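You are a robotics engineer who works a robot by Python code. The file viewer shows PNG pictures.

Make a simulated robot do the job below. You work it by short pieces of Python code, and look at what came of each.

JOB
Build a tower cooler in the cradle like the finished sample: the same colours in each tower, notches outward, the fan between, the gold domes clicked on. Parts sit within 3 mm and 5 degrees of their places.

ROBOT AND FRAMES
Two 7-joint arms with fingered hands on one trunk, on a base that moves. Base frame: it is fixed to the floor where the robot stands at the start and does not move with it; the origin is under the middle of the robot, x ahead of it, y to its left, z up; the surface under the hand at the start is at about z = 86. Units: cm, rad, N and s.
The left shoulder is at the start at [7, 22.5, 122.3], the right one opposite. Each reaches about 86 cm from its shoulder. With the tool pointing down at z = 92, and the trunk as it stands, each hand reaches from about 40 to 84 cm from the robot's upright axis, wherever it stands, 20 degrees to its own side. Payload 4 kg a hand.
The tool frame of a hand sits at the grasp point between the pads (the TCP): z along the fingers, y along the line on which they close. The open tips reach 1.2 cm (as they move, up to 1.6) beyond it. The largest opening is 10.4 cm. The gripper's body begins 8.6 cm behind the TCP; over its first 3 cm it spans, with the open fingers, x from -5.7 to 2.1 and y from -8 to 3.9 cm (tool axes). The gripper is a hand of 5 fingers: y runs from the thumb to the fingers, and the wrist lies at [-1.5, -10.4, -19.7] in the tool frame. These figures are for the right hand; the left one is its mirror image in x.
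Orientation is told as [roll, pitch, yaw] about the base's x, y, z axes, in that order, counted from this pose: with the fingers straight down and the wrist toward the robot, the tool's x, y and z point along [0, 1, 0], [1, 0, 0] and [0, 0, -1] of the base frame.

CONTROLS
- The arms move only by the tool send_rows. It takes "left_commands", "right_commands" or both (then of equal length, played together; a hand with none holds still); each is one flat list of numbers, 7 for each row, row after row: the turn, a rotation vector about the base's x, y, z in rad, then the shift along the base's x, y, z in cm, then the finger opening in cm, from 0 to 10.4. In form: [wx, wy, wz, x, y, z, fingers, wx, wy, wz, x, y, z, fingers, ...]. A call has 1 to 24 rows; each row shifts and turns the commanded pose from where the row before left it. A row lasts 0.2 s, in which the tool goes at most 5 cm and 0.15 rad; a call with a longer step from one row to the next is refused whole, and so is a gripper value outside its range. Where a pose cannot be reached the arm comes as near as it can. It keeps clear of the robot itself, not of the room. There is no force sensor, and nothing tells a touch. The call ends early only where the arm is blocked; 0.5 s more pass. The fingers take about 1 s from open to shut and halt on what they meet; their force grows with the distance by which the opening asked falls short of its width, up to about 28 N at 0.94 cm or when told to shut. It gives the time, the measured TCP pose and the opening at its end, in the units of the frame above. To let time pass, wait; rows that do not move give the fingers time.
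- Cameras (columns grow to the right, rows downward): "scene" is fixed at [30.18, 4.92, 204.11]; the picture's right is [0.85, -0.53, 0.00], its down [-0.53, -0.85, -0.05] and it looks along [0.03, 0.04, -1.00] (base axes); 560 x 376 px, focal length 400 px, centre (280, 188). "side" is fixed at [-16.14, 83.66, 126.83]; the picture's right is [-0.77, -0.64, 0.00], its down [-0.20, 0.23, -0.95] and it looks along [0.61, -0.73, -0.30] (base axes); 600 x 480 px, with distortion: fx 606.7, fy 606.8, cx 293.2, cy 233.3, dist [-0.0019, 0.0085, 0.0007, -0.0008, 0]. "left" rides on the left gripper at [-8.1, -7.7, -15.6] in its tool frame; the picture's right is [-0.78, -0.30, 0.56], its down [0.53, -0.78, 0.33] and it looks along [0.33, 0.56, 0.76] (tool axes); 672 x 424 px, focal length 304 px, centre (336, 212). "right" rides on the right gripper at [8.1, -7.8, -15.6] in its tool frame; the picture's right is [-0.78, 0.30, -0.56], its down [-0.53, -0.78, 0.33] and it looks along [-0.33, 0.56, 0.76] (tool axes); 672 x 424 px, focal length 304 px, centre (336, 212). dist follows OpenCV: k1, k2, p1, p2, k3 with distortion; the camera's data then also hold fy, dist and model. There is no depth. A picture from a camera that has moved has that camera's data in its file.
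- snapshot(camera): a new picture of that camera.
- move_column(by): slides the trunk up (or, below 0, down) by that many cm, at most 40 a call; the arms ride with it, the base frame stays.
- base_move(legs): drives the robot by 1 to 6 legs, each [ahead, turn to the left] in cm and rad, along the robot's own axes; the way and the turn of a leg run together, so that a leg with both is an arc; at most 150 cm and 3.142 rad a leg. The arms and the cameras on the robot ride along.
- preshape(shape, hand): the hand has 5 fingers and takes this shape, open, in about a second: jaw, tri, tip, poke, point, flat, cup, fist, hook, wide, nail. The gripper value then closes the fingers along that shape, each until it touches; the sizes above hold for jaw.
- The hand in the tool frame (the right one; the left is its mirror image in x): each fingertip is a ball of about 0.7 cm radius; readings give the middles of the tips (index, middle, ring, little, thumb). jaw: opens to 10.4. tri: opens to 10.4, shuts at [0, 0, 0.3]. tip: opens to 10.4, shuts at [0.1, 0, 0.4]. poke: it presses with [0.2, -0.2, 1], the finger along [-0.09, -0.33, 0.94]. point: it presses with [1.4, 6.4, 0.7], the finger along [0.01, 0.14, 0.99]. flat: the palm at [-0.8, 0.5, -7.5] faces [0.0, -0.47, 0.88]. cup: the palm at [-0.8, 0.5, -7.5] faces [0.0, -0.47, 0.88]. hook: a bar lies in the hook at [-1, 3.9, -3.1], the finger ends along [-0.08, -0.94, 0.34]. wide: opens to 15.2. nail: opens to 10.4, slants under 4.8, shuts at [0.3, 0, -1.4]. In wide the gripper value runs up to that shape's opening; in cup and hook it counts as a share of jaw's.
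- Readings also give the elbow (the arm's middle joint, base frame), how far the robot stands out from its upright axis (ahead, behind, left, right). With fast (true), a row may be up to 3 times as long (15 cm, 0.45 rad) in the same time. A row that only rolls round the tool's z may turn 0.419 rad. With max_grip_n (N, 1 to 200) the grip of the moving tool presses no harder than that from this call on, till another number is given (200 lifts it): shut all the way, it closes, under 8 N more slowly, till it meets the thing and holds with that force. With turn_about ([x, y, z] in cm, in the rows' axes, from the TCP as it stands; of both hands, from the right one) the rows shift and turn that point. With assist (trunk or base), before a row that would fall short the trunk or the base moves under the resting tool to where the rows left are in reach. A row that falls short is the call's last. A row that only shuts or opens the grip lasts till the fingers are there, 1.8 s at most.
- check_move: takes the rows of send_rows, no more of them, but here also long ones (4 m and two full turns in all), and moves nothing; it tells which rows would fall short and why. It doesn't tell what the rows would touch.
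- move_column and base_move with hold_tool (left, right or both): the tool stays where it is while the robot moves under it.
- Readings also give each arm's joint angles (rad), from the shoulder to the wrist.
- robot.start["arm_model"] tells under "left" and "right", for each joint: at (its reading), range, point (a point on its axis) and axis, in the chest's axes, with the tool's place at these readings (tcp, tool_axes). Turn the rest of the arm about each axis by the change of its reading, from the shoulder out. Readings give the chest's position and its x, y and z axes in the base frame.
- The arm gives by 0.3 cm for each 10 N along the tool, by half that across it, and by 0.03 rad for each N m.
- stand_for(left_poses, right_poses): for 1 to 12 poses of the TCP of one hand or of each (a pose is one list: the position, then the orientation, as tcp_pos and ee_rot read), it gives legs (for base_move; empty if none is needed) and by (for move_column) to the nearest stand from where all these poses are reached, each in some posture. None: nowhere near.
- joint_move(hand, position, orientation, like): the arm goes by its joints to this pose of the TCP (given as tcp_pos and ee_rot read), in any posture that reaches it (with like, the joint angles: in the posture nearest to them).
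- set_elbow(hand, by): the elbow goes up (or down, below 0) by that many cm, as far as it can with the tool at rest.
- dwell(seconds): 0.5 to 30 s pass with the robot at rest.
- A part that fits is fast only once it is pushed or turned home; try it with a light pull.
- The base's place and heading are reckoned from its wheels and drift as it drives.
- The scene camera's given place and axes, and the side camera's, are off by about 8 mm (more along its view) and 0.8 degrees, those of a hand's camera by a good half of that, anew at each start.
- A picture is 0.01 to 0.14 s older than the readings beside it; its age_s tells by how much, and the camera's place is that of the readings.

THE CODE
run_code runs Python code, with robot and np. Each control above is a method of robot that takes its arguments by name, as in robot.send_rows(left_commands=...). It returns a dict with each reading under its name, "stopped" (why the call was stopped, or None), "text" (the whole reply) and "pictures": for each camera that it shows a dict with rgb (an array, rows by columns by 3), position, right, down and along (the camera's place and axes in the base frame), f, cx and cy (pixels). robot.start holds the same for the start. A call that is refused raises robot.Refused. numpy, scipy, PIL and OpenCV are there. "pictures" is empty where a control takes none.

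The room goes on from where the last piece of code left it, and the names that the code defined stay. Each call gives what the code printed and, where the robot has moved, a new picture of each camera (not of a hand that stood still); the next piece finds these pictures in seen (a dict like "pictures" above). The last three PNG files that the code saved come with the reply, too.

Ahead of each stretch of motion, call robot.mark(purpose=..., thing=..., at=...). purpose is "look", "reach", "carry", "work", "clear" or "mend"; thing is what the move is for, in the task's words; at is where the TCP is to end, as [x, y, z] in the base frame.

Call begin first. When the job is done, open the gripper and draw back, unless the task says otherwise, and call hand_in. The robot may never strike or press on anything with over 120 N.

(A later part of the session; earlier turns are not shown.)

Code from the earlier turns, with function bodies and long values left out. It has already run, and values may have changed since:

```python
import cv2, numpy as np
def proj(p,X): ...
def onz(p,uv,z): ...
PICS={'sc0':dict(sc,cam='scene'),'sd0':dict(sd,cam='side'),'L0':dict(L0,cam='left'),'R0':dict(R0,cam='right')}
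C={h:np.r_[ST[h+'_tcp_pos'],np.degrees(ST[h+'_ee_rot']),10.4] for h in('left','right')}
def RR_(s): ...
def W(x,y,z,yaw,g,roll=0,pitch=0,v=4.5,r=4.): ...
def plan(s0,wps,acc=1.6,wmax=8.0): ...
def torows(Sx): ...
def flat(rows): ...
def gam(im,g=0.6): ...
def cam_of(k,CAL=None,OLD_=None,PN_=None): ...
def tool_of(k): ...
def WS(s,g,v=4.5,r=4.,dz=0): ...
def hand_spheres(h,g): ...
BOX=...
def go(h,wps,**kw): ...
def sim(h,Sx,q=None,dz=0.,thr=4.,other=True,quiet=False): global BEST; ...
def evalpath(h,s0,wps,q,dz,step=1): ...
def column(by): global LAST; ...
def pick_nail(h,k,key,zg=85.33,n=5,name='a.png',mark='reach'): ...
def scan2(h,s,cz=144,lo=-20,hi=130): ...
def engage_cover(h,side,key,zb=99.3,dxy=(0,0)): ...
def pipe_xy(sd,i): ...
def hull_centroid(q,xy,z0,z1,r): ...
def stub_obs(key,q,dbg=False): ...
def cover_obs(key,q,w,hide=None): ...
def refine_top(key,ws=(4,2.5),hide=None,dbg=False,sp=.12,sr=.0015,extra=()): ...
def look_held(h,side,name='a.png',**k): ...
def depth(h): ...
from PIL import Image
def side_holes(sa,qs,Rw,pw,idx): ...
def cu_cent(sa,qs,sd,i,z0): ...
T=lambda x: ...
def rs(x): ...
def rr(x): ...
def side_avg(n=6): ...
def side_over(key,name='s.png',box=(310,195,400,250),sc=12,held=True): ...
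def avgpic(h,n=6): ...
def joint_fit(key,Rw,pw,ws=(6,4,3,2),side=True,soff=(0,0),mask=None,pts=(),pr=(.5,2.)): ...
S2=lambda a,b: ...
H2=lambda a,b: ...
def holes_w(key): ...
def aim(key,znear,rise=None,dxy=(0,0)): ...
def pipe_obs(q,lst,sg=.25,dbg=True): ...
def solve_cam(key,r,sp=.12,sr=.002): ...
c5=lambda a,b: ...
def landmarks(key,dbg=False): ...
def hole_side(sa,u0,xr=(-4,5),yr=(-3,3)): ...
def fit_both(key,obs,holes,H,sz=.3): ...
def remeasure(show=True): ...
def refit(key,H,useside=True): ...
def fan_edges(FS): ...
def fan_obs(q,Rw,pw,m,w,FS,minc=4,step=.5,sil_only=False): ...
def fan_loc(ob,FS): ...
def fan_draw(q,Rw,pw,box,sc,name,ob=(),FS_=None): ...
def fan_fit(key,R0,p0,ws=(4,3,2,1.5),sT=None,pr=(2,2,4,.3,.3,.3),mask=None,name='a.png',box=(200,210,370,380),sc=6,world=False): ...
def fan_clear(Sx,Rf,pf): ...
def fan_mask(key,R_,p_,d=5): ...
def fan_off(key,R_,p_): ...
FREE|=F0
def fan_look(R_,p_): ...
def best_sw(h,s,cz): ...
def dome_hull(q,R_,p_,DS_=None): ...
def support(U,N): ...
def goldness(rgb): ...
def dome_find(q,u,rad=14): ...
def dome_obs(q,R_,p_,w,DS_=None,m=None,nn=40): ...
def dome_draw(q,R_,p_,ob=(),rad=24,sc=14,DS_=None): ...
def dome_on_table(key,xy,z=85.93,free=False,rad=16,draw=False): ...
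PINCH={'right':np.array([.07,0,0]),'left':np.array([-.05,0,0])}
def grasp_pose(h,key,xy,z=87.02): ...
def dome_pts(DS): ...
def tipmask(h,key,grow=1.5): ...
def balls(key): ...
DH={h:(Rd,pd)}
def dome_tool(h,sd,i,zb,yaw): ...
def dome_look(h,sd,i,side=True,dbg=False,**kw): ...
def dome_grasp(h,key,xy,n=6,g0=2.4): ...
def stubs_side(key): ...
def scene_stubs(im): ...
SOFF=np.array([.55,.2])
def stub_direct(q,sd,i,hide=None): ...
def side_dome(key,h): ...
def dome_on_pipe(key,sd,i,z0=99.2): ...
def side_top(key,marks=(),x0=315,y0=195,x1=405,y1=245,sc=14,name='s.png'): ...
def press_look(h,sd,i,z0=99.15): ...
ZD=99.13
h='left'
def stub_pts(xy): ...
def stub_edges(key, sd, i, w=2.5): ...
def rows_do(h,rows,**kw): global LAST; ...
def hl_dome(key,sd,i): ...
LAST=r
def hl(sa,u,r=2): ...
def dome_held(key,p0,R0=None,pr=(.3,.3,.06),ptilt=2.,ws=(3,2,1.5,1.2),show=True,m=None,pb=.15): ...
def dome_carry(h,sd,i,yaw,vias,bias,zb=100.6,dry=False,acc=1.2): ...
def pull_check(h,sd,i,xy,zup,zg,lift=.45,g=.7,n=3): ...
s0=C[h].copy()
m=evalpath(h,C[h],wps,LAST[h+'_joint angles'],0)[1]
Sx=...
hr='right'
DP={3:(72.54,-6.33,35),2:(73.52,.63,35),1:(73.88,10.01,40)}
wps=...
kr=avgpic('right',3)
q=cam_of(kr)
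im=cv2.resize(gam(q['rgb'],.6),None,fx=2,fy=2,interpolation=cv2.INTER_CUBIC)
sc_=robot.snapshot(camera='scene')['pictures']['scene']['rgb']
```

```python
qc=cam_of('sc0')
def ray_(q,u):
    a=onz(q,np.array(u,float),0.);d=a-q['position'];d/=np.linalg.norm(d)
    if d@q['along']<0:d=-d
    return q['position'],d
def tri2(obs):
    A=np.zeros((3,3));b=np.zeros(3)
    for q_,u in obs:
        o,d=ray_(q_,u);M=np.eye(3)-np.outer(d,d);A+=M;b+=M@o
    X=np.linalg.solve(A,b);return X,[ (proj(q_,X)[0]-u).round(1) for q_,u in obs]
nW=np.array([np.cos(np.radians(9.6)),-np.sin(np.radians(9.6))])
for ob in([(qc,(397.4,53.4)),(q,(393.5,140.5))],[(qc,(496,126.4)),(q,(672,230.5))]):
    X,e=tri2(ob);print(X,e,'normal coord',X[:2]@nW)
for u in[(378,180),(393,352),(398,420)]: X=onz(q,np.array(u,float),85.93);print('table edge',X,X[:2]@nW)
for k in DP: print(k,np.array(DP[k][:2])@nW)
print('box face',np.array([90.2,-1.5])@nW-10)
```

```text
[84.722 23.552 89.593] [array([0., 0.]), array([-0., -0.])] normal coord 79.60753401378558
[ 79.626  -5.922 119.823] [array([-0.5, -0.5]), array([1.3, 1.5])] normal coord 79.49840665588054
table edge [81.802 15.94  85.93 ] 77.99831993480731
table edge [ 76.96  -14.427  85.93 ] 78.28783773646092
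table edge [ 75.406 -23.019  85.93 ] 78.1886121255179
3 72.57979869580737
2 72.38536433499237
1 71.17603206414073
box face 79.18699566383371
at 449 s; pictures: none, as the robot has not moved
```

```python
RT,pT=tool_of(kr);print(pT)
for u,z in[((330,745),112),((330,745),115.5),((385,757),112),((385,757),115.5),((425,775),115.5),((440,785),115.5),((447,810),116),((453,880),120),((262,750),112)]:
    X=onz(qc,np.array(u)/5+[320,30],z);print(u,z,(RT.T@(X-pT)).round(1))
def hand_spheres_tip(h,g):
    t=g/2+.7;Sp=[('tip',.1,t,.4,.72),('fing',.2,t+1.1,-1.2,.8),('fing',.3,.35*t+3.1,-3.4,.9),('palm',.6,3.,-7.4,1.3)]
    for x,y in((-1.2,3.),(-2.9,2.8),(-4.5,2.5)): Sp+=[('fing',x,y,-3.6-(.9 if x<-4 else 0),1.),('palm',x,y,-7.4,1.25)]
    m=-.3*t-2.9
    Sp+=[('tip',0,-t,.3,.8),('thumb',0,(-t+m)/2-.2,-1.8,1.),('thumb',0,m,-4.3,1.1),('thumb',0,(m-2)/2,-6.8,1.5),('palm',0,-.5,-10,2.),('palm',-3.5,-.5,-10,2.3),('palm',-1.6,-4,-12.5,3.),('wrist',-1.5,-7,-15.5,3.6),('wrist',-1.5,-10.4,-19.7,3.8),
         ('cam',8.5,-8.5,-16.5,2.4),('cam',5,-8,-16,1.2),('cam',2.5,-7.5,-15.8,1.2)]
    A=np.array([s[1:] for s in Sp]);A[:,0]*=1 if h=='right' else -1
    return [s[0] for s in Sp],A
hand_spheres_jaw=hand_spheres;hand_spheres=hand_spheres_tip
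c_=np.array([90.2,-1.5]);c_=c_+nW*(79.4+10-c_@nW);BOX['bwall']=((c_[0],c_[1],120),(10,90,120),-9.6)
dz=-11.5;sr=C[hr].copy();sr[2]+=dz
for k,yaws in((3,(-5,5,15,25)),(2,(0,10,20,30)),(1,(25,32,40,48))):
  for yw in yaws:
    s=np.r_[0,0,0,0,-2,yw];s[:3]=np.r_[DP[k][:2],85.93]-RR_(s)@PINCH[hr]
    wps=[WS(s,2.6,v=4.,r=3,dz=6.),WS(s,2.6,v=2.,dz=0.)]
    print(k,yw,evalpath(hr,sr,wps,LAST[hr+'_joint angles'],dz)[1]);sim(hr,plan(sr,wps),dz=dz,other=False)
```

```text
[ 51.956  -5.935 107.933]
(330, 745) 112 [-2.1  4.  -3.9]
(330, 745) 115.5 [-1.1  3.9 -7.4]
(385, 757) 112 [-4.6  3.4 -4. ]
(385, 757) 115.5 [-3.6  3.3 -7.5]
(425, 775) 115.5 [-5.3  2.4 -7.5]
(440, 785) 115.5 [-5.9  1.9 -7.5]
(447, 810) 116 [-6.   0.8 -8.1]
(453, 880) 120 [ -4.7  -2.1 -12.2]
(262, 750) 112 [ 1.1  3.9 -3.9]
3 -5 {'wall': 12.45, 'torso': 11.99, 'j4': 0.69, 'j6': 0.49, 'j2': -0.05, 'obs': 5.69, 'err': 0.0, 'jo': 1.47}
  sim right 14 rows ikerr 0.001 sw 6 elbow [ 30. -10. 107.] q2 -0.05 near limits {} {'bwall/hand': (2.9, 14), 'bwall/palm': (3.3, 12), 'table/hand': (-0.2, 14)}
3 5 {'wall': 12.5, 'torso': 12.64, 'j4': 0.69, 'j6': 0.5, 'j2': -0.01, 'obs': 6.95, 'err': 0.0, 'jo': 1.48}
  sim right 12 rows ikerr 0.001 sw 9 elbow [ 30. -12. 107.] q2 -0.01 near limits {} {'bwall/hand': (3.0, 10), 'bwall/palm': (2.9, 12), 'table/hand': (-0.2, 12)}
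3 15 {'wall': 12.52, 'torso': 13.45, 'j4': 0.7, 'j6': 0.5, 'j2': 0.03, 'obs': 8.28, 'err': 0.0, 'jo': 1.48}
  sim right 11 rows ikerr 0.001 sw 11 elbow [ 31. -13. 107.] q2 0.03 near limits {} {'bwall/hand': (2.4, 9), 'bwall/palm': (2.2, 9), 'table/hand': (-0.2, 11)}
3 25 {'wall': 12.56, 'torso': 14.27, 'j4': 0.7, 'j6': 0.5, 'j2': 0.06, 'obs': 9.56, 'err': 0.0, 'jo': 1.48}
  sim right 10 rows ikerr 0.001 sw 14 elbow [ 32. -14. 108.] q2 0.06 near limits {} {'bwall/hand': (1.9, 8), 'bwall/palm': (1.8, 10), 'table/hand': (-0.2, 10)}
2 0 {'wall': 12.57, 'torso': 11.69, 'j4': 0.69, 'j6': 0.5, 'j2': -0.12, 'obs': 4.42, 'err': 0.0, 'jo': 1.48}
  sim right 13 rows ikerr 0.001 sw 6 elbow [ 32.  -8. 108.] q2 -0.12 near limits {} {'bwall/hand': (2.9, 11), 'bwall/palm': (3.2, 13), 'table/hand': (-0.2, 13)}
2 10 {'wall': 12.59, 'torso': 12.41, 'j4': 0.69, 'j6': 0.49, 'j2': -0.09, 'obs': 5.28, 'err': 0.0, 'jo': 1.48}
  sim right 12 rows ikerr 0.001 sw 8 elbow [ 32.  -9. 108.] q2 -0.09 near limits {} {'bwall/palm': (2.6, 12), 'bwall/hand': (2.7, 10), 'table/hand': (-0.2, 12)}
2 20 {'wall': 12.72, 'torso': 13.15, 'j4': 0.7, 'j6': 0.5, 'j2': -0.05, 'obs': 6.48, 'err': 0.0, 'jo': 1.48}
  sim right 10 rows ikerr 0.001 sw 11 elbow [ 33. -10. 109.] q2 -0.05 near limits {} {'bwall/hand': (2.2, 10), 'bwall/palm': (2.0, 8), 'table/hand': (-0.2, 10)}
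2 30 {'wall': 12.7, 'torso': 13.78, 'j4': 0.7, 'j6': 0.5, 'j2': -0.03, 'obs': 7.85, 'err': 0.0, 'jo': 1.49}
  sim right 10 rows ikerr 0.001 sw 13 elbow [ 34. -11. 110.] q2 -0.03 near limits {} {'bwall/hand': (1.7, 8), 'bwall/palm': (1.6, 10), 'table/hand': (-0.2, 10)}
1 25 {'wall': 12.8, 'torso': 12.23, 'j4': 0.7, 'j6': 0.5, 'j2': -0.17, 'obs': 1.79, 'err': 0.0, 'jo': 1.48}
  sim right 11 rows ikerr 0.001 sw 12 elbow [ 34.  -6. 111.] q2 -0.17 near limits {} {'ped/hand': (2.7, 11), 'sample/cam': (1.8, 11), 'bwall/hand': (3.4, 9), 'bwall/palm': (3.3, 11), 'table/hand': (-0.2, 11)}
1 32 {'wall': 12.79, 'torso': 12.71, 'j4': 0.7, 'j6': 0.49, 'j2': -0.17, 'obs': 3.3, 'err': 0.0, 'jo': 1.48}
  sim right 11 rows ikerr 0.000 sw 13 elbow [ 35.  -7. 112.] q2 -0.17 near limits {} {'ped/hand': (2.5, 11), 'bwall/hand': (3.2, 11), 'bwall/palm': (3.0, 9), 'table/hand': (-0.2, 11), 'sample/cam': (3.3, 11)}
1 40 {'wall': 12.78, 'torso': 13.17, 'j4': 0.7, 'j6': 0.49, 'j2': -0.17, 'obs': 5.03, 'err': 0.0, 'jo': 1.49}
  sim right 11 rows ikerr 0.001 sw 13 elbow [ 36.  -7. 113.] q2 -0.17 near limits {} {'ped/hand': (2.2, 11), 'bwall/hand': (3.0, 11), 'bwall/palm': (2.8, 11), 'table/hand': (-0.2, 11)}
1 48 {'wall': 12.76, 'torso': 13.59, 'j4': 0.7, 'j6': 0.49, 'j2': -0.19, 'obs': 6.73, 'err': 0.0, 'jo': 1.49}
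  sim right 11 rows ikerr 0.001 sw 14 elbow [ 38.  -6. 116.] q2 -0.19 near limits {} {'ped/hand': (1.9, 9), 'sample/palm': (3.8, 8), 'bwall/hand': (2.9, 11), 'bwall/palm': (2.7, 11), 'table/hand': (-0.2, 11), 'ped/palm': (3.9, 11)}
at 449 s; pictures: none, as the robot has not moved
```

```python
h='left';s0=C[h].copy()
wps=[WS(s0,3.,v=1.,r=.4,dz=.6),W(36.2,9.8,104.6,-89,3.,pitch=-2,v=2.5,r=2.5),W(43,35,107,-78,3.,pitch=-2,v=4.4)]
robot.mark(purpose='clear',thing='gold dome',at=[43,35,107])
go(h,wps,acc=1.2,max_grip_n=6)
h='right'
robot.mark(purpose='reach',thing='gold dome',at=[72.5,-6.3,87.3])
column(-11.5)
print(C)
avgpic(h,1);key=avgpic(h,4);side_top(key)
for k in DP:
    try: print(k,dome_on_table(key,np.array(DP[k][:2]),rad=8))
    except Exception as ex: print(k,ex)
```

```text
t 451.9 stop None left tcp [42.88, 35.13, 107.17] [  0.17  -2.52 -78.04] w 3.08 elbow [21.3, 66.05, 139.3] wall 110.9 chest 143.98 err [-0.12  0.13  0.17]
 t 453.8 stop None right tcp [52.0, -6.02, 96.7] [ 0.   -2.01 59.99] w 2.23 elbow [19.96, -22.44, 103.53] wall 23.2 chest 132.6 err [ 0.   -0.02  0.08]
 t 453.8 stop None left tcp [42.89, 35.09, 95.8] [  0.29  -2.52 -78.04] w 3.08 elbow [21.69, 65.81, 127.59] wall 110.7 chest 132.6 err [-0.11  0.09  0.18]
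{'left': array([ 43.  ,  35.  ,  95.62,   0.  ,  -2.  , -78.  ,   3.  ]), 'right': array([52.  , -6.  , 96.62,  0.  , -2.  , 60.  ,  2.4 ])}
3 attempt to get argmax of an empty sequence
  dome R217 [73.058  0.328  0.62   1.12   1.42 ] 10 res 0.29
2 [73.058  0.328]
  dome R217 [73.401  9.656  0.62   1.12   1.42 ] 40 res 5.35
1 [73.401  9.656]
at 454 s; pictures: scene, right, left, side, s.png
```

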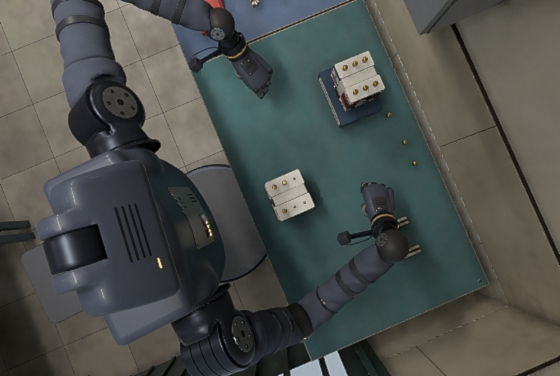

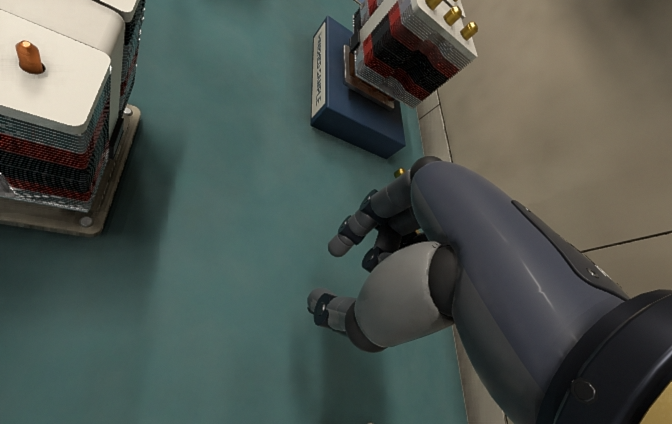

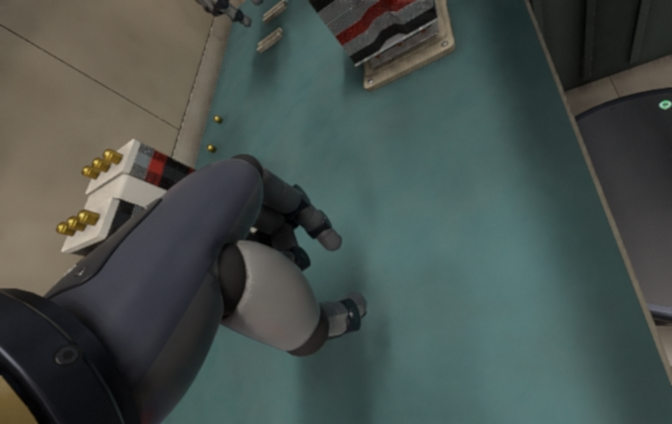

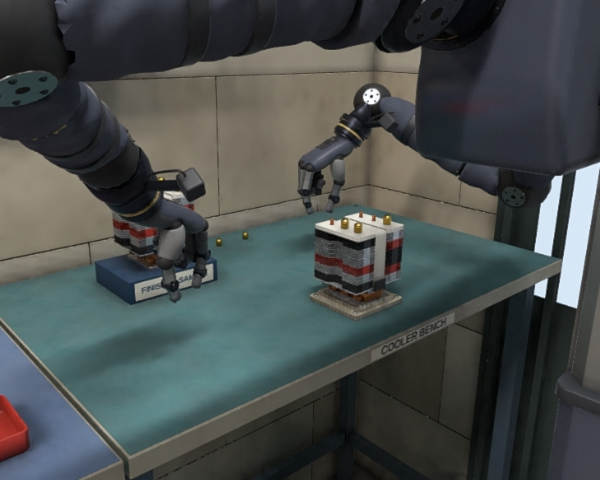

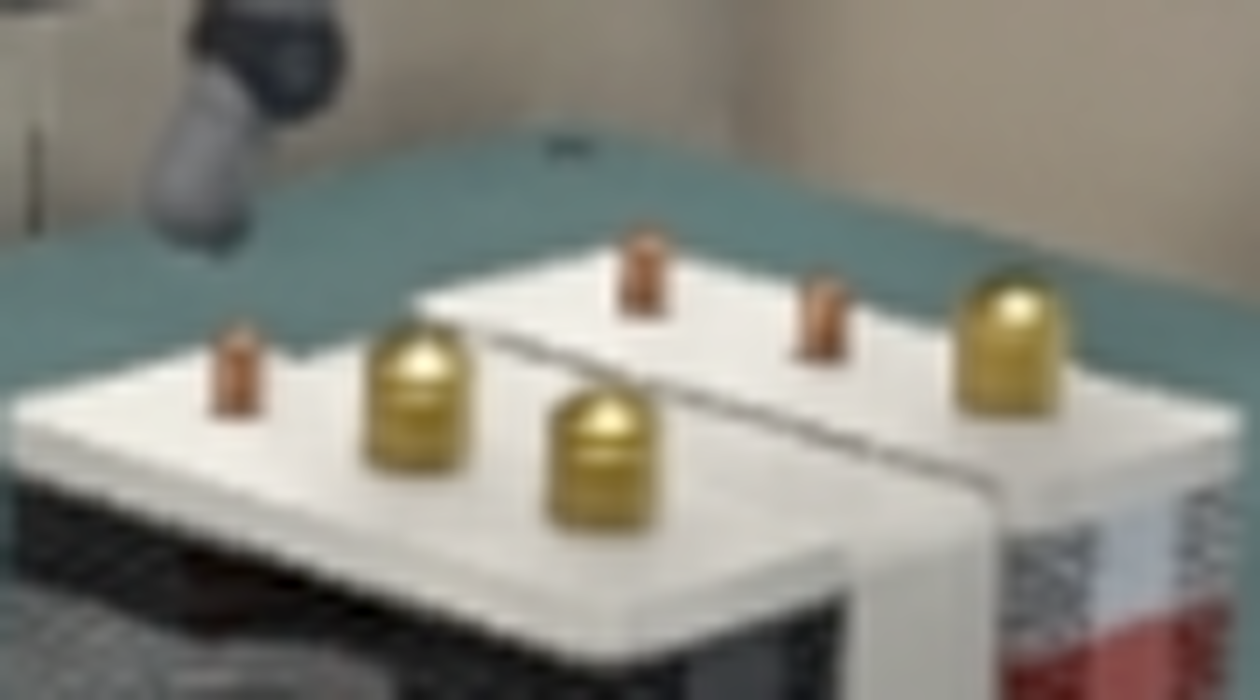

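```python
def dome_hover(h,xy,yaw,pre=(),bias=np.zeros(3),g=2.4,dry=False):
    s=np.r_[0,0,0,0,-2,yaw];s[:3]=np.r_[xy,85.93]-RR_(s)@PINCH[h]-bias;s1=s.copy();s1[:2]-=nW*.8
    wps=list(pre)+[WS(s1,g,v=4.3,r=2.5,dz=5.),WS(s,g,v=1.5,dz=1.9)]
    Sx=plan(C[h],wps,acc=1.2);sim(h,Sx);m=evalpath(h,C[h],wps,LAST[h+'_joint angles'],0)[1];print('  ',m)
    if dry: print(Sx[:,[0,1,2,5,6]].round(1));print(robot.check_move(**{h+'_commands':flat(torows(Sx))})['text'][:400]);return
    assert m['wall']>3
    robot.mark(purpose='reach',thing='gold dome',at=[float(xy[0]),float(xy[1]),87.3]);go(h,wps,acc=1.2,max_grip_n=6)
    avgpic(h,1);key=avgpic(h,4);xy,im=dome_on_table(key,xy,rad=16,draw=True);Image.fromarray(im).save('a.png');RT,pT=tool_of(key);print('  tips',np.array(LAST[h+'_fingertips'])[[0,4]].tolist(),'bias',pT-C[h][:3],'dome in tool',RT.T@(np.r_[xy,85.93]-pT));return key,xy
dome_hover(h,np.array(DP[3][:2]),18,dry=True)
key,xy=dome_hover(h,np.array(DP[3][:2]),18)
```

```text
Traceback (most recent call last):
  File "code275", line 9, in <module>
    dome_hover(h,np.array(DP[3][:2]),18,dry=True)
    ~~~~~~~~~~^^^^^^^^^^^^^^^^^^^^^^^^^^^^^^^^^^^
  File "code275", line 2, in dome_hover
    s=np.r_[0,0,0,0,-2,yaw];s[:3]=np.r_[xy,85.93]-RR_(s)@PINCH[h]-bias;s1=s.copy();s1[:2]-=nW*.8
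                                                                                   ^^^^^^^^^^^^^
numpy._core._exceptions._UFuncOutputCastingError: Cannot cast ufunc 'subtract' output from dtype('float64') to dtype('int64') with casting rule 'same_kind'
at 454 s; pictures: none, as the robot has not moved
```

```python
for k,yaws in((3,(0.,8.,15.)),(2,(5.,12.,20.)),(1,(28.,34.,40.))):
  for yw in yaws:
    s=np.r_[0.,0,0,0,-2,yw];s[:3]=np.r_[DP[k][:2],85.93]-RR_(s)@PINCH[hr]
    wps=[WS(s,2.4,v=4.,r=3,dz=6.),WS(s,2.4,v=2.,dz=0.)];Sx=plan(C[hr],wps)
    print(k,yw,robot.check_move(right_commands=flat(torows(Sx)))['text'][:200]);sim(hr,Sx,other=False)
```

```text
3 0.0 every row is in reach
right fingertips at the last pose, as now bent (base frame): [[74.3, -6.4, 86.9], [71.9, -7.3, 91.9], [71.5, -8.9, 92.7], [71.4, -10.1, 93.4], [70.4, -6.4, 86.9]]
  sim right 13 rows ikerr 0.001 sw 7 elbow [ 30. -11. 107.] q2 -0.03 near limits {} {'bwall/hand': (2.4, 11), 'bwall/palm': (2.6, 11), 'table/hand': (0.1, 13)}
3 8.0 every row is in reach
right fingertips at the last pose, as now bent (base frame): [[74.3, -6.1, 86.9], [72.0, -7.4, 92.0], [71.9, -9.0, 92.7], [72.0, -10.2, 93.4], [70.5, -6.7, 86.9]]
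  sim right 12 rows ikerr 0.001 sw 9 elbow [ 31. -12. 107.] q2 0.01 near limits {} {'bwall/palm': (2.1, 10), 'bwall/hand': (2.3, 12), 'table/hand': (0.1, 12)}
3 15.0 every row is in reach
right fingertips at the last pose, as now bent (base frame): [[74.3, -5.9, 86.9], [72.1, -7.4, 92.0], [72.2, -9.1, 92.7], [72.4, -10.3, 93.4], [70.5, -6.9, 86.9]]
  sim right 11 rows ikerr 0.001 sw 11 elbow [ 31. -13. 108.] q2 0.03 near limits {} {'bwall/hand': (1.9, 11), 'bwall/palm': (1.7, 9), 'table/hand': (0.1, 11)}
2 5.0 every row is in reach
right fingertips at the last pose, as now bent (base frame): [[75.3, 0.7, 86.9], [72.9, -0.4, 92.0], [72.8, -2.0, 92.8], [72.7, -3.2, 93.4], [71.4, 0.4, 86.9]]
  sim right 12 rows ikerr 0.001 sw 7 elbow [ 32.  -8. 109.] q2 -0.12 near limits {} {'bwall/palm': (2.5, 10), 'bwall/hand': (2.7, 12), 'table/hand': (0.1, 12)}
2 12.0 every row is in reach
right fingertips at the last pose, as now bent (base frame): [[75.3, 0.9, 86.9], [73.1, -0.5, 91.9], [73.1, -2.1, 92.7], [73.2, -3.3, 93.4], [71.5, 0.1, 86.9]]
  sim right 11 rows ikerr 0.001 sw 8 elbow [ 32.  -9. 109.] q2 -0.09 near limits {} {'bwall/palm': (2.1, 11), 'bwall/hand': (2.2, 9), 'table/hand': (0.1, 11)}
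2 20.0 every row is in reach
right fingertips at the last pose, as now bent (base frame): [[75.3, 1.2, 86.9], [73.2, -0.5, 91.9], [73.5, -2.1, 92.7], [73.8, -3.3, 93.4], [71.6, -0.2, 86.9]]
  sim right 10 rows ikerr 0.001 sw 10 elbow [ 33. -10. 109.] q2 -0.07 near limits {} {'bwall/palm': (1.6, 8), 'bwall/hand': (1.8, 10), 'table/hand': (0.1, 10)}
1 28.0 every row is in reach
right fingertips at the last pose, as now bent (base frame): [[75.5, 10.8, 86.9], [73.8, 8.8, 91.9], [74.2, 7.3, 92.7], [74.7, 6.2, 93.4], [72.1, 9.0, 86.9]]
  sim right 12 rows ikerr 0.001 sw 13 elbow [ 36.  -5. 113.] q2 -0.20 near limits {} {'ped/hand': (2.2, 12), 'bwall/hand': (2.6, 10), 'bwall/palm': (2.5, 12), 'sample/cam': (1.4, 12), 'table/hand': (0.1, 12)}
1 34.0 every row is in reach
right fingertips at the last pose, as now bent (base frame): [[75.4, 11.0, 86.9], [73.9, 8.8, 91.9], [74.5, 7.3, 92.7], [75.1, 6.3, 93.4], [72.2, 8.8, 86.9]]
  sim right 12 rows ikerr 0.001 sw 14 elbow [ 36.  -6. 114.] q2 -0.20 near limits {} {'ped/hand': (2.3, 10), 'bwall/palm': (2.3, 12), 'bwall/hand': (2.4, 10), 'table/hand': (0.1, 12), 'sample/cam': (2.7, 12)}
1 40.0 every row is in reach
right fingertips at the last pose, as now bent (base frame): [[75.3, 11.1, 86.9], [74.0, 8.8, 91.9], [74.8, 7.4, 92.7], [75.4, 6.4, 93.4], [72.3, 8.6, 86.9]]
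  sim right 12 rows ikerr 0.001 sw 13 elbow [ 37.  -5. 116.] q2 -0.21 near limits {2: 0.19} {'sample/palm': (3.9, 9), 'ped/hand': (2.5, 10), 'bwall/palm': (2.1, 10), 'bwall/hand': (2.3, 12), 'table/hand': (0.1, 12), 'sample/cam': (4.0, 12)}
at 454 s; pictures: scene, side
```

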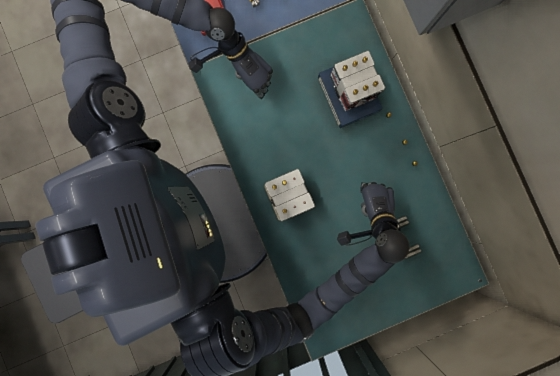

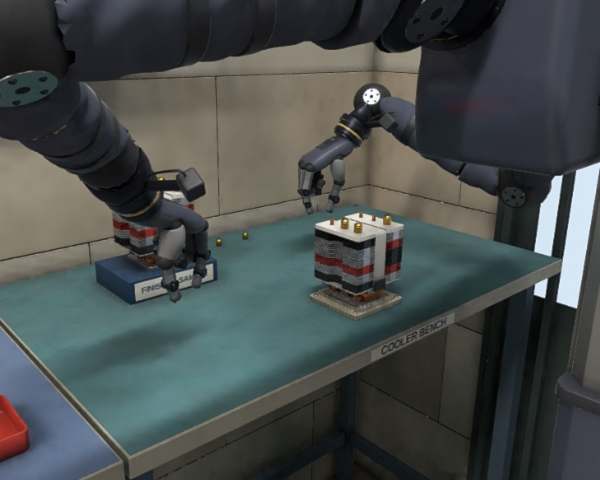

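```python
def dome_hover(h,xy,yaw,pre=(),bias=np.zeros(3),g=2.4,dry=False):
    s=np.r_[0.,0,0,0,-2,yaw];s[:3]=np.r_[xy,85.93]-RR_(s)@PINCH[h]-bias;s1=s.copy();s1[:2]-=nW*1.2
    wps=list(pre)+[WS(s1,g,v=4.3,r=2.5,dz=5.),WS(s,g,v=1.5,dz=1.9)]
    Sx=plan(C[h],wps,acc=1.2);sim(h,Sx);m=evalpath(h,C[h],wps,LAST[h+'_joint angles'],0)[1];print('  ',m)
    if dry: print(Sx[:,[0,1,2,5,6]].round(1));print(robot.check_move(**{h+'_commands':flat(torows(Sx))})['text'][:400]);return
    assert m['wall']>3 and all(v[0]>1.5 for k,v in BEST.items() if k[0] in('bwall','sample','ped'))
    robot.mark(purpose='reach',thing='gold dome',at=[float(xy[0]),float(xy[1]),87.3]);go(h,wps,acc=1.2,max_grip_n=6)
    avgpic(h,1);key=avgpic(h,4);xy,im=dome_on_table(key,xy,rad=16,draw=True);Image.fromarray(im).save('a.png');RT,pT=tool_of(key);print('  tips',np.array(LAST[h+'_fingertips'])[[0,4]].tolist(),'bias',pT-C[h][:3],'dome in tool',RT.T@(np.r_[xy,85.93]-pT));return key,xy
key,xy=dome_hover(h,np.array(DP[3][:2]),10.)
```

```text
sim right 11 rows ikerr 0.001 sw 10 elbow [ 31. -12. 108.] q2 0.02 near limits {} {'bwall/palm': (2.0, 11), 'bwall/hand': (2.2, 11), 'table/hand': (2.0, 11)}
   {'wall': 12.78, 'torso': 12.92, 'j4': 0.7, 'j6': 0.49, 'j2': 0.01, 'obs': 8.02, 'err': 0.0, 'jo': 1.48}
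 t 456.5 stop None right tcp [72.3, -6.59, 89.12] [ 0.06 -1.72 10.2 ] w 2.23 elbow [31.72, -17.22, 108.84] wall 30.2 chest 132.54 err [-0.17 -0.19 -0.09]
  dome R219 [72.405 -6.679  0.62   1.12   1.42 ] 40 res 0.37
  tips [[0.03, 1.87, 0.41], [0.03, -2.01, 0.32]] bias [-0.107 -0.177 -0.271] dome in tool [-0.1   -0.075  3.007]
at 456 s; pictures: scene, right, side, a.png
```

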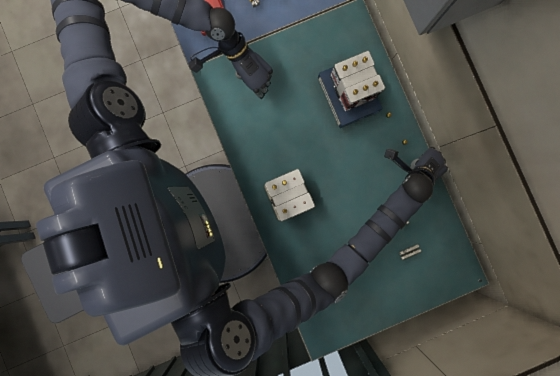

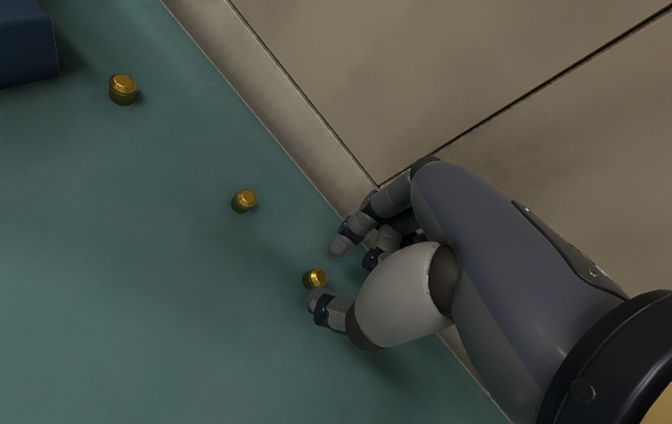

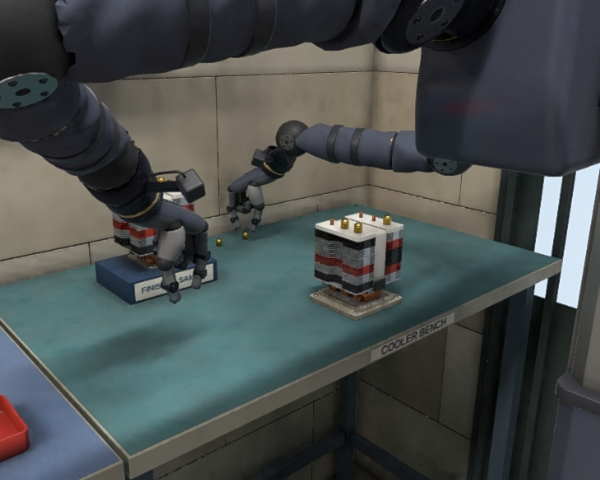

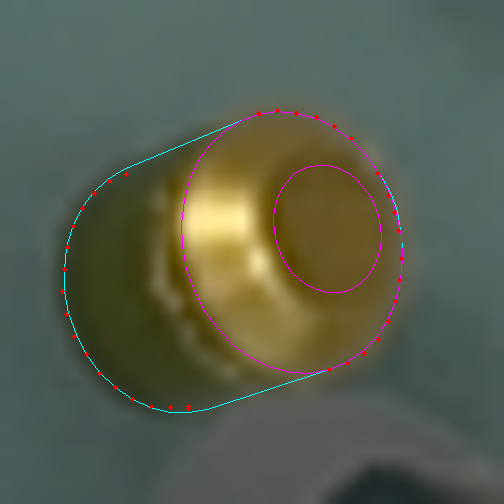

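```python
for k in(2,1): DP[k]=(*dome_on_table(key,np.array(DP[k][:2]),rad=20),DP[k][2])
def dome_down(h,key,xy,g=2.4,zt=1.36):
    RT,pT=tool_of(key);s=PICS[key]['cmd'].copy();s[:3]+=np.r_[xy,85.93]-RT@np.r_[PINCH[h][:2],zt]-pT;dz=C[h][2]-s[2]
    go(h,[WS(s,g,v=1.2,dz=dz*.6,r=.4),WS(s,g,v=.6)],acc=.9)
    avgpic(h,1);key=avgpic(h,4);xy,im=dome_on_table(key,xy,rad=14,draw=True);Image.fromarray(im).save('a.png');RT,pT=tool_of(key);e=RT.T@(np.r_[xy,85.93]-pT);print('  dome in tool',e,'tcp',pT,'tips',np.array(LAST[h+'_fingertips'])[[0,4]].tolist());return key,xy,e
def dome_close(h):
    rows_do(h,[[0,0,0,0,0,0,.5],[0,0,0,0,0,0,.5]],max_grip_n=6)
    avgpic(h,1);k2=avgpic(h,3);RT,pT=tool_of(k2);Rd,pd,im=dome_held(k2,np.r_[PINCH[h][:2],pT[2]-85.93],R0=RT.T@np.eye(3),pr=(.4,.4,.03),ptilt=5);print('  tcp',pT,'lean in world',np.degrees((RT@Rd)[:2,2]).round(1));Image.fromarray(im).save('b.png');DH[h]=(Rd,pd);return k2
key,xy,e=dome_down(h,key,xy,zt=1.34)
if abs(e[0]-.06)<.17 and abs(e[1])<.25 and 1.28<e[2]<1.52: k2=dome_close(h)
```

```text
dome R219 [73.383  0.253  0.62   1.12   1.42 ] 40 res 0.67
  dome R219 [73.728  9.564  0.62   1.12   1.42 ] 40 res 0.66
 t 457.4 stop None right tcp [72.33, -6.82, 87.33] [ 0.06 -1.72 10.2 ] w 2.23 elbow [31.28, -16.9, 108.75] wall 30.4 chest 132.54 err [-0.12 -0.25 -0.21]
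  dome R221 [72.416 -6.569  0.62   1.12   1.42 ] 40 res 0.64
  dome in tool [0.023 0.104 1.418] tcp [72.274 -6.618 87.344] tips [[0.03, 1.87, 0.41], [0.03, -2.01, 0.32]]
 t 458.7 stop None right tcp [72.33, -6.82, 87.34] [ 0.06 -1.78 10.2 ] w 1.11 elbow [31.28, -16.9, 108.75] wall 30.4 chest 132.54 err [-0.12 -0.25 -0.2 ]
  tips [[0.13, 1.06, 0.46], [-0.03, -1.34, 0.12]]
  dome held: n 28 res 0.23 bottom [-0.051 -0.091  1.427] up [-0.01   0.051 -0.999] edge -0.05
  tcp [72.271 -6.618 87.359] lean in world [ 1.2 -0.4]
at 459 s; pictures: scene, right, side, a.png, b.png
```

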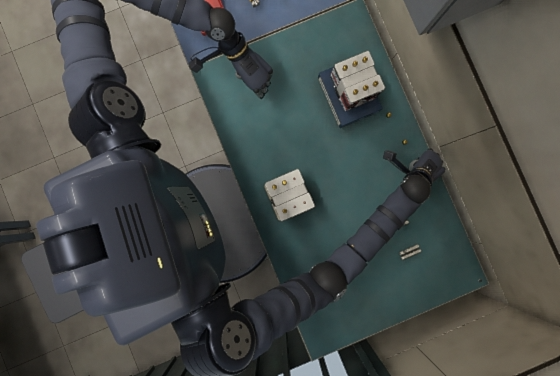

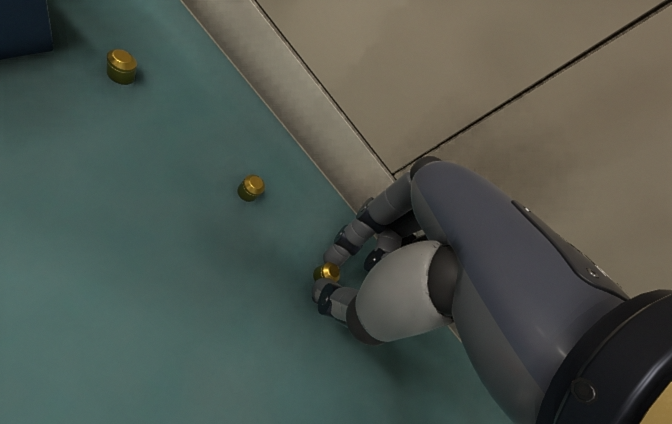

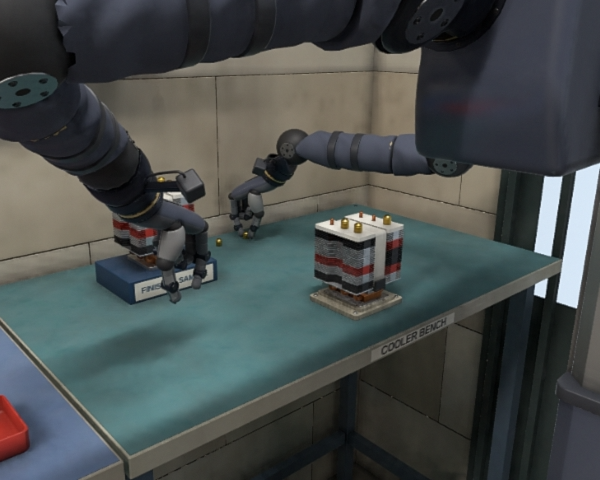

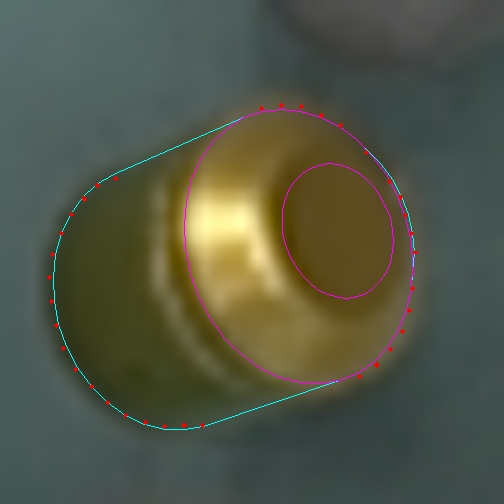

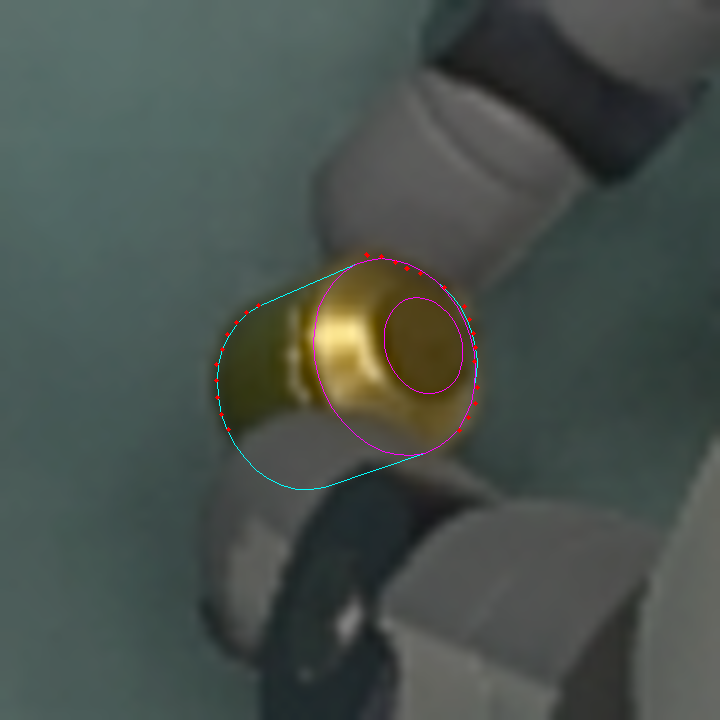

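```python
print(sorted(FREE),stubs_side(k2).round(2));[hl_dome(k2,*p) for p in[(1,0),(1,1),(-1,1)]]
dome_carry(h,1,-1,85.,[(69,-6,96,14.),(47,4,104,72.)],np.array([-.05,.05,-.05]),zb=100.55,dry=True)
```

```text
[(-1, -1), (-1, 0), (1, -1)] [[ 0.31  0.21]
 [ 0.25 -0.05]
 [ 0.41  0.03]]
  highlight (1, 0) [0.85 0.51]
  highlight (1, 1) [0.7 0.4]
  highlight (-1, 1) [0.75 0.39]
  sim right 17 rows ikerr 0.001 sw 39 elbow [ 23. -25. 106.] q2 0.44 near limits {} {'table/hand': (0.8, 1), 'bwall/hand': (2.2, 1), 'bwall/palm': (2.0, 1), 'cooler/hand': (0.7, 17), 'plates/hand': (1.8, 17)}
   {'wall': 10.03, 'torso': 13.08, 'j4': 0.3, 'j6': 0.46, 'j2': 0.17, 'obs': 11.43, 'err': 0.0, 'jo': 1.63}
[[ 72.5  -6.6  87.5  10. ]
 [ 72.5  -6.6  88.3  10. ]
 [ 72.2  -6.5  90.2  10.3]
 [ 70.8  -6.3  92.9  11.9]
 [ 68.6  -5.7  95.6  15.5]
 [ 66.1  -4.7  97.1  21.7]
 [ 63.3  -3.4  98.1  29. ]
 [ 60.4  -2.1  99.1  36.6]
 [ 57.6  -0.8 100.2  44.1]
 [ 54.7   0.5 101.2  51.7]
 [ 51.9   1.8 102.2  59.2]
 [ 49.2   3.  103.2  66.2]
 [ 46.3   4.4 103.9  72.5]
 [ 43.2   6.  104.1  78.1]
 [ 40.4   7.5 104.2  82.5]
 [ 38.9   8.3 103.6  84.9]
 [ 38.8   8.3 102.6  85. ]
 [ 38.8   8.3 102.   85. ]]
at 459 s; pictures: none, as the robot has not moved
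```

```python
def hl_held(key,sd,i,pw):
    qs=cam_of('s'+key);sa=PICS['s'+key]['rgb'].astype(float);u2=proj(qs,np.r_[pipe_xy(sd,i),pw[2]+1.25])[0];print('  side highlight',(hl(sa,u2+SOFF+[.2,.2])-u2).round(2))
dome_carry(h,1,-1,85.,[(69,-6,96,14.),(47,4,104,72.)],np.array([-.05,.05,-.05]),zb=100.55)
avgpic(h,1);key,e,pw,Rw=dome_look(h,1,-1,pr=(.2,.2,.06),ptilt=4);o=stub_edges(key,1,-1);hl_held(key,1,-1,pw);Rw1,pw1,im=dome_on_pipe(key,1,0,z0=ZD)
```

```text
sim right 17 rows ikerr 0.001 sw 39 elbow [ 23. -25. 106.] q2 0.44 near limits {} {'table/hand': (0.8, 1), 'bwall/hand': (2.2, 1), 'bwall/palm': (2.0, 1), 'cooler/hand': (0.7, 17), 'plates/hand': (1.8, 17)}
   {'wall': 10.03, 'torso': 13.08, 'j4': 0.3, 'j6': 0.46, 'j2': 0.17, 'obs': 11.43, 'err': 0.0, 'jo': 1.63}
 t 462.6 stop None right tcp [38.86, 8.23, 101.9] [-0.11 -2.06 85.14] w 1.08 elbow [23.47, -25.12, 106.55] wall 21.1 chest 132.54 err [ 0.01 -0.1  -0.13]
  tips [[0.13, 1.06, 0.46], [-0.03, -1.34, 0.12]]
  dome held: n 28 res 0.23 bottom [-0.063 -0.061  1.431] up [-0.019  0.031 -0.999] edge 0.04
  top: stubs 2 edges 47 res [0.2 0.4 0.3 0.2] 0.35 PN [ 0.01  0.03 -0.04] [-0.01  0.24  0.04] tool-cmd [ 0.07 -0.01 -0.03]
  dome need [-0.137  0.033] bottom z 100.56 lean [ 1.  -0.4]
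  stub (1, -1) n 17 px [1.03 0.09 1.01] world [0.078 0.025]
  side highlight [ 1.06 -0.06]
  dome held: n 40 res 0.29 bottom [2.889 0.163 2.796] up [-0.001  0.024 -1.   ] edge 0.40
  dome off pipe [-0.011  0.043] bottom z 99.20 lean [-0.1 -0.7]
at 463 s; pictures: scene, right, side, a.png, s.png
```

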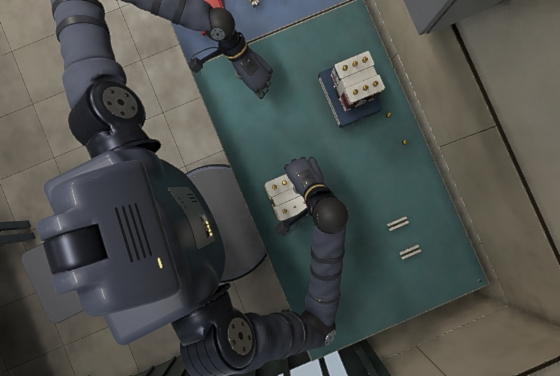

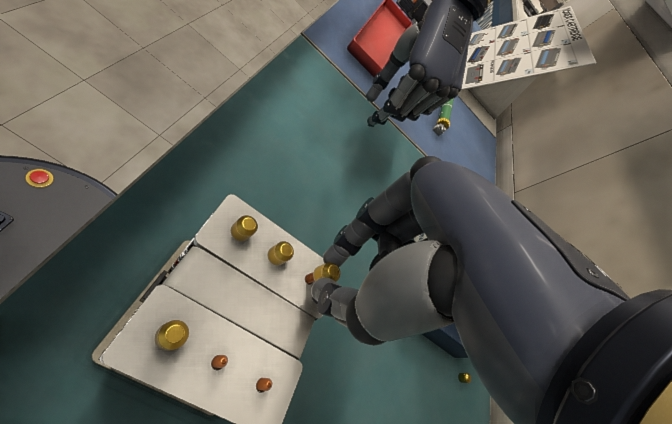

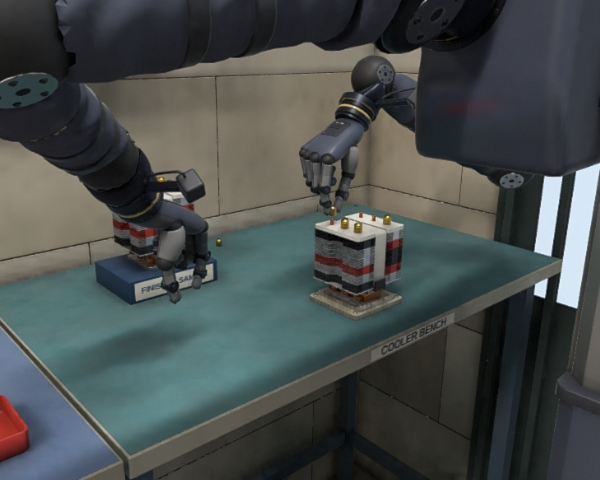

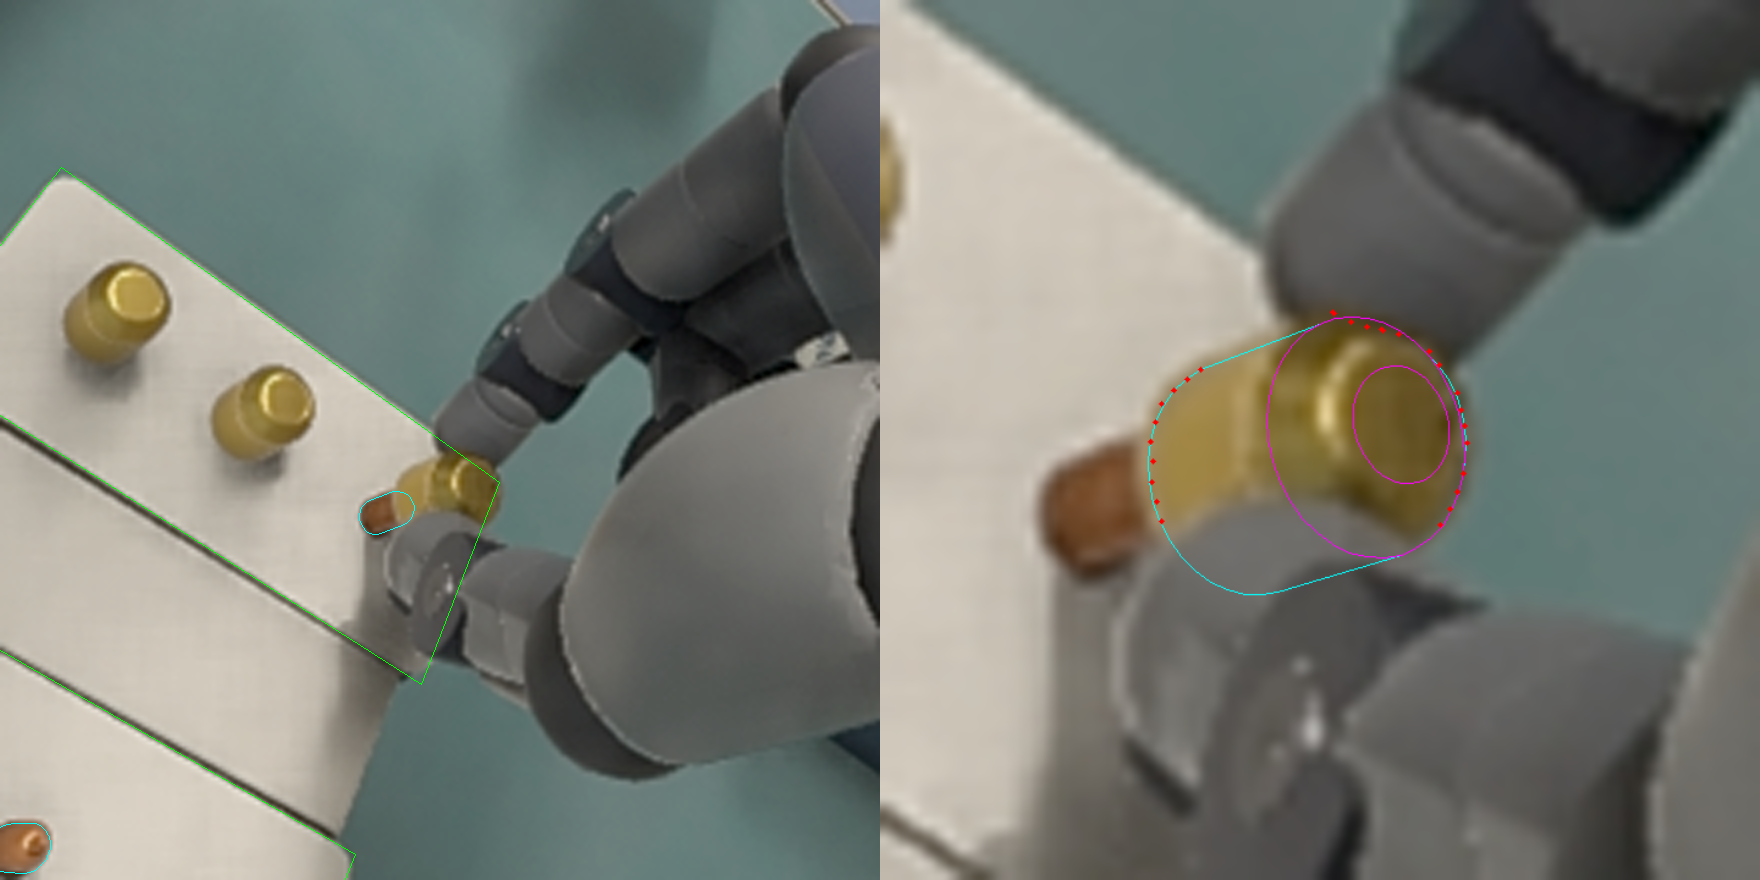

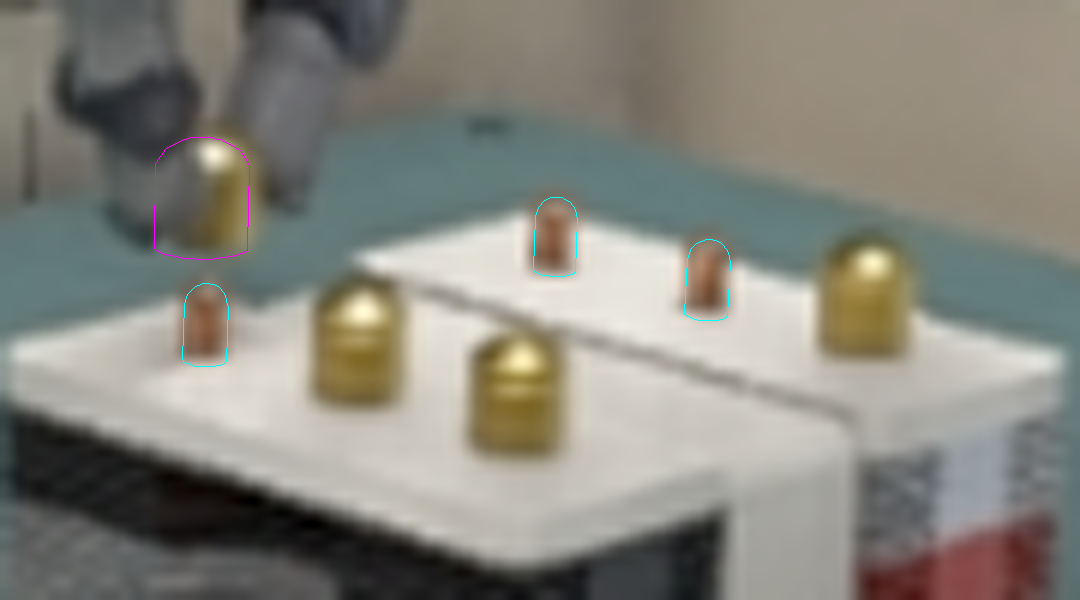

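```python
s=C[h].copy();s[:2]+=[-.07,.05];s1=s.copy();s1[2]-=.3;s[2]-=.9
go(h,[WS(s1,.5,v=.4,r=.1),WS(s,.5,v=.35)],acc=.5);print(np.array(LAST['right_fingertips'])[[0,4]])
avgpic(h,1);key,e,pw,Rw=dome_look(h,1,-1,pr=(.2,.2,.12),ptilt=5);hl_held(key,1,-1,pw)
```

```text
t 463.5 stop None right tcp [38.82, 8.31, 101.09] [-0.11 -2.06 85.14] w 1.08 elbow [23.03, -25.32, 106.38] wall 20.9 chest 132.54 err [ 0.04 -0.07 -0.04]
[[ 0.13  1.06  0.46]
 [-0.03 -1.34  0.12]]
  dome held: n 27 res 0.17 bottom [-0.086 -0.048  1.459] up [-0.034  0.009 -0.999] edge 0.10
  top: stubs 2 edges 43 res [0.  0.5 0.  0.2] 0.17 PN [ 0.03  0.01 -0.07] [ 0.12  0.22 -0.05] tool-cmd [ 0.07  0.1  -0.11]
  dome need [-0.094 -0.148] bottom z 99.56 lean [ 1.6 -1.8]
  side highlight [ 1.06 -0.15]
at 464 s; pictures: scene, right, side, a.png, s.png
```

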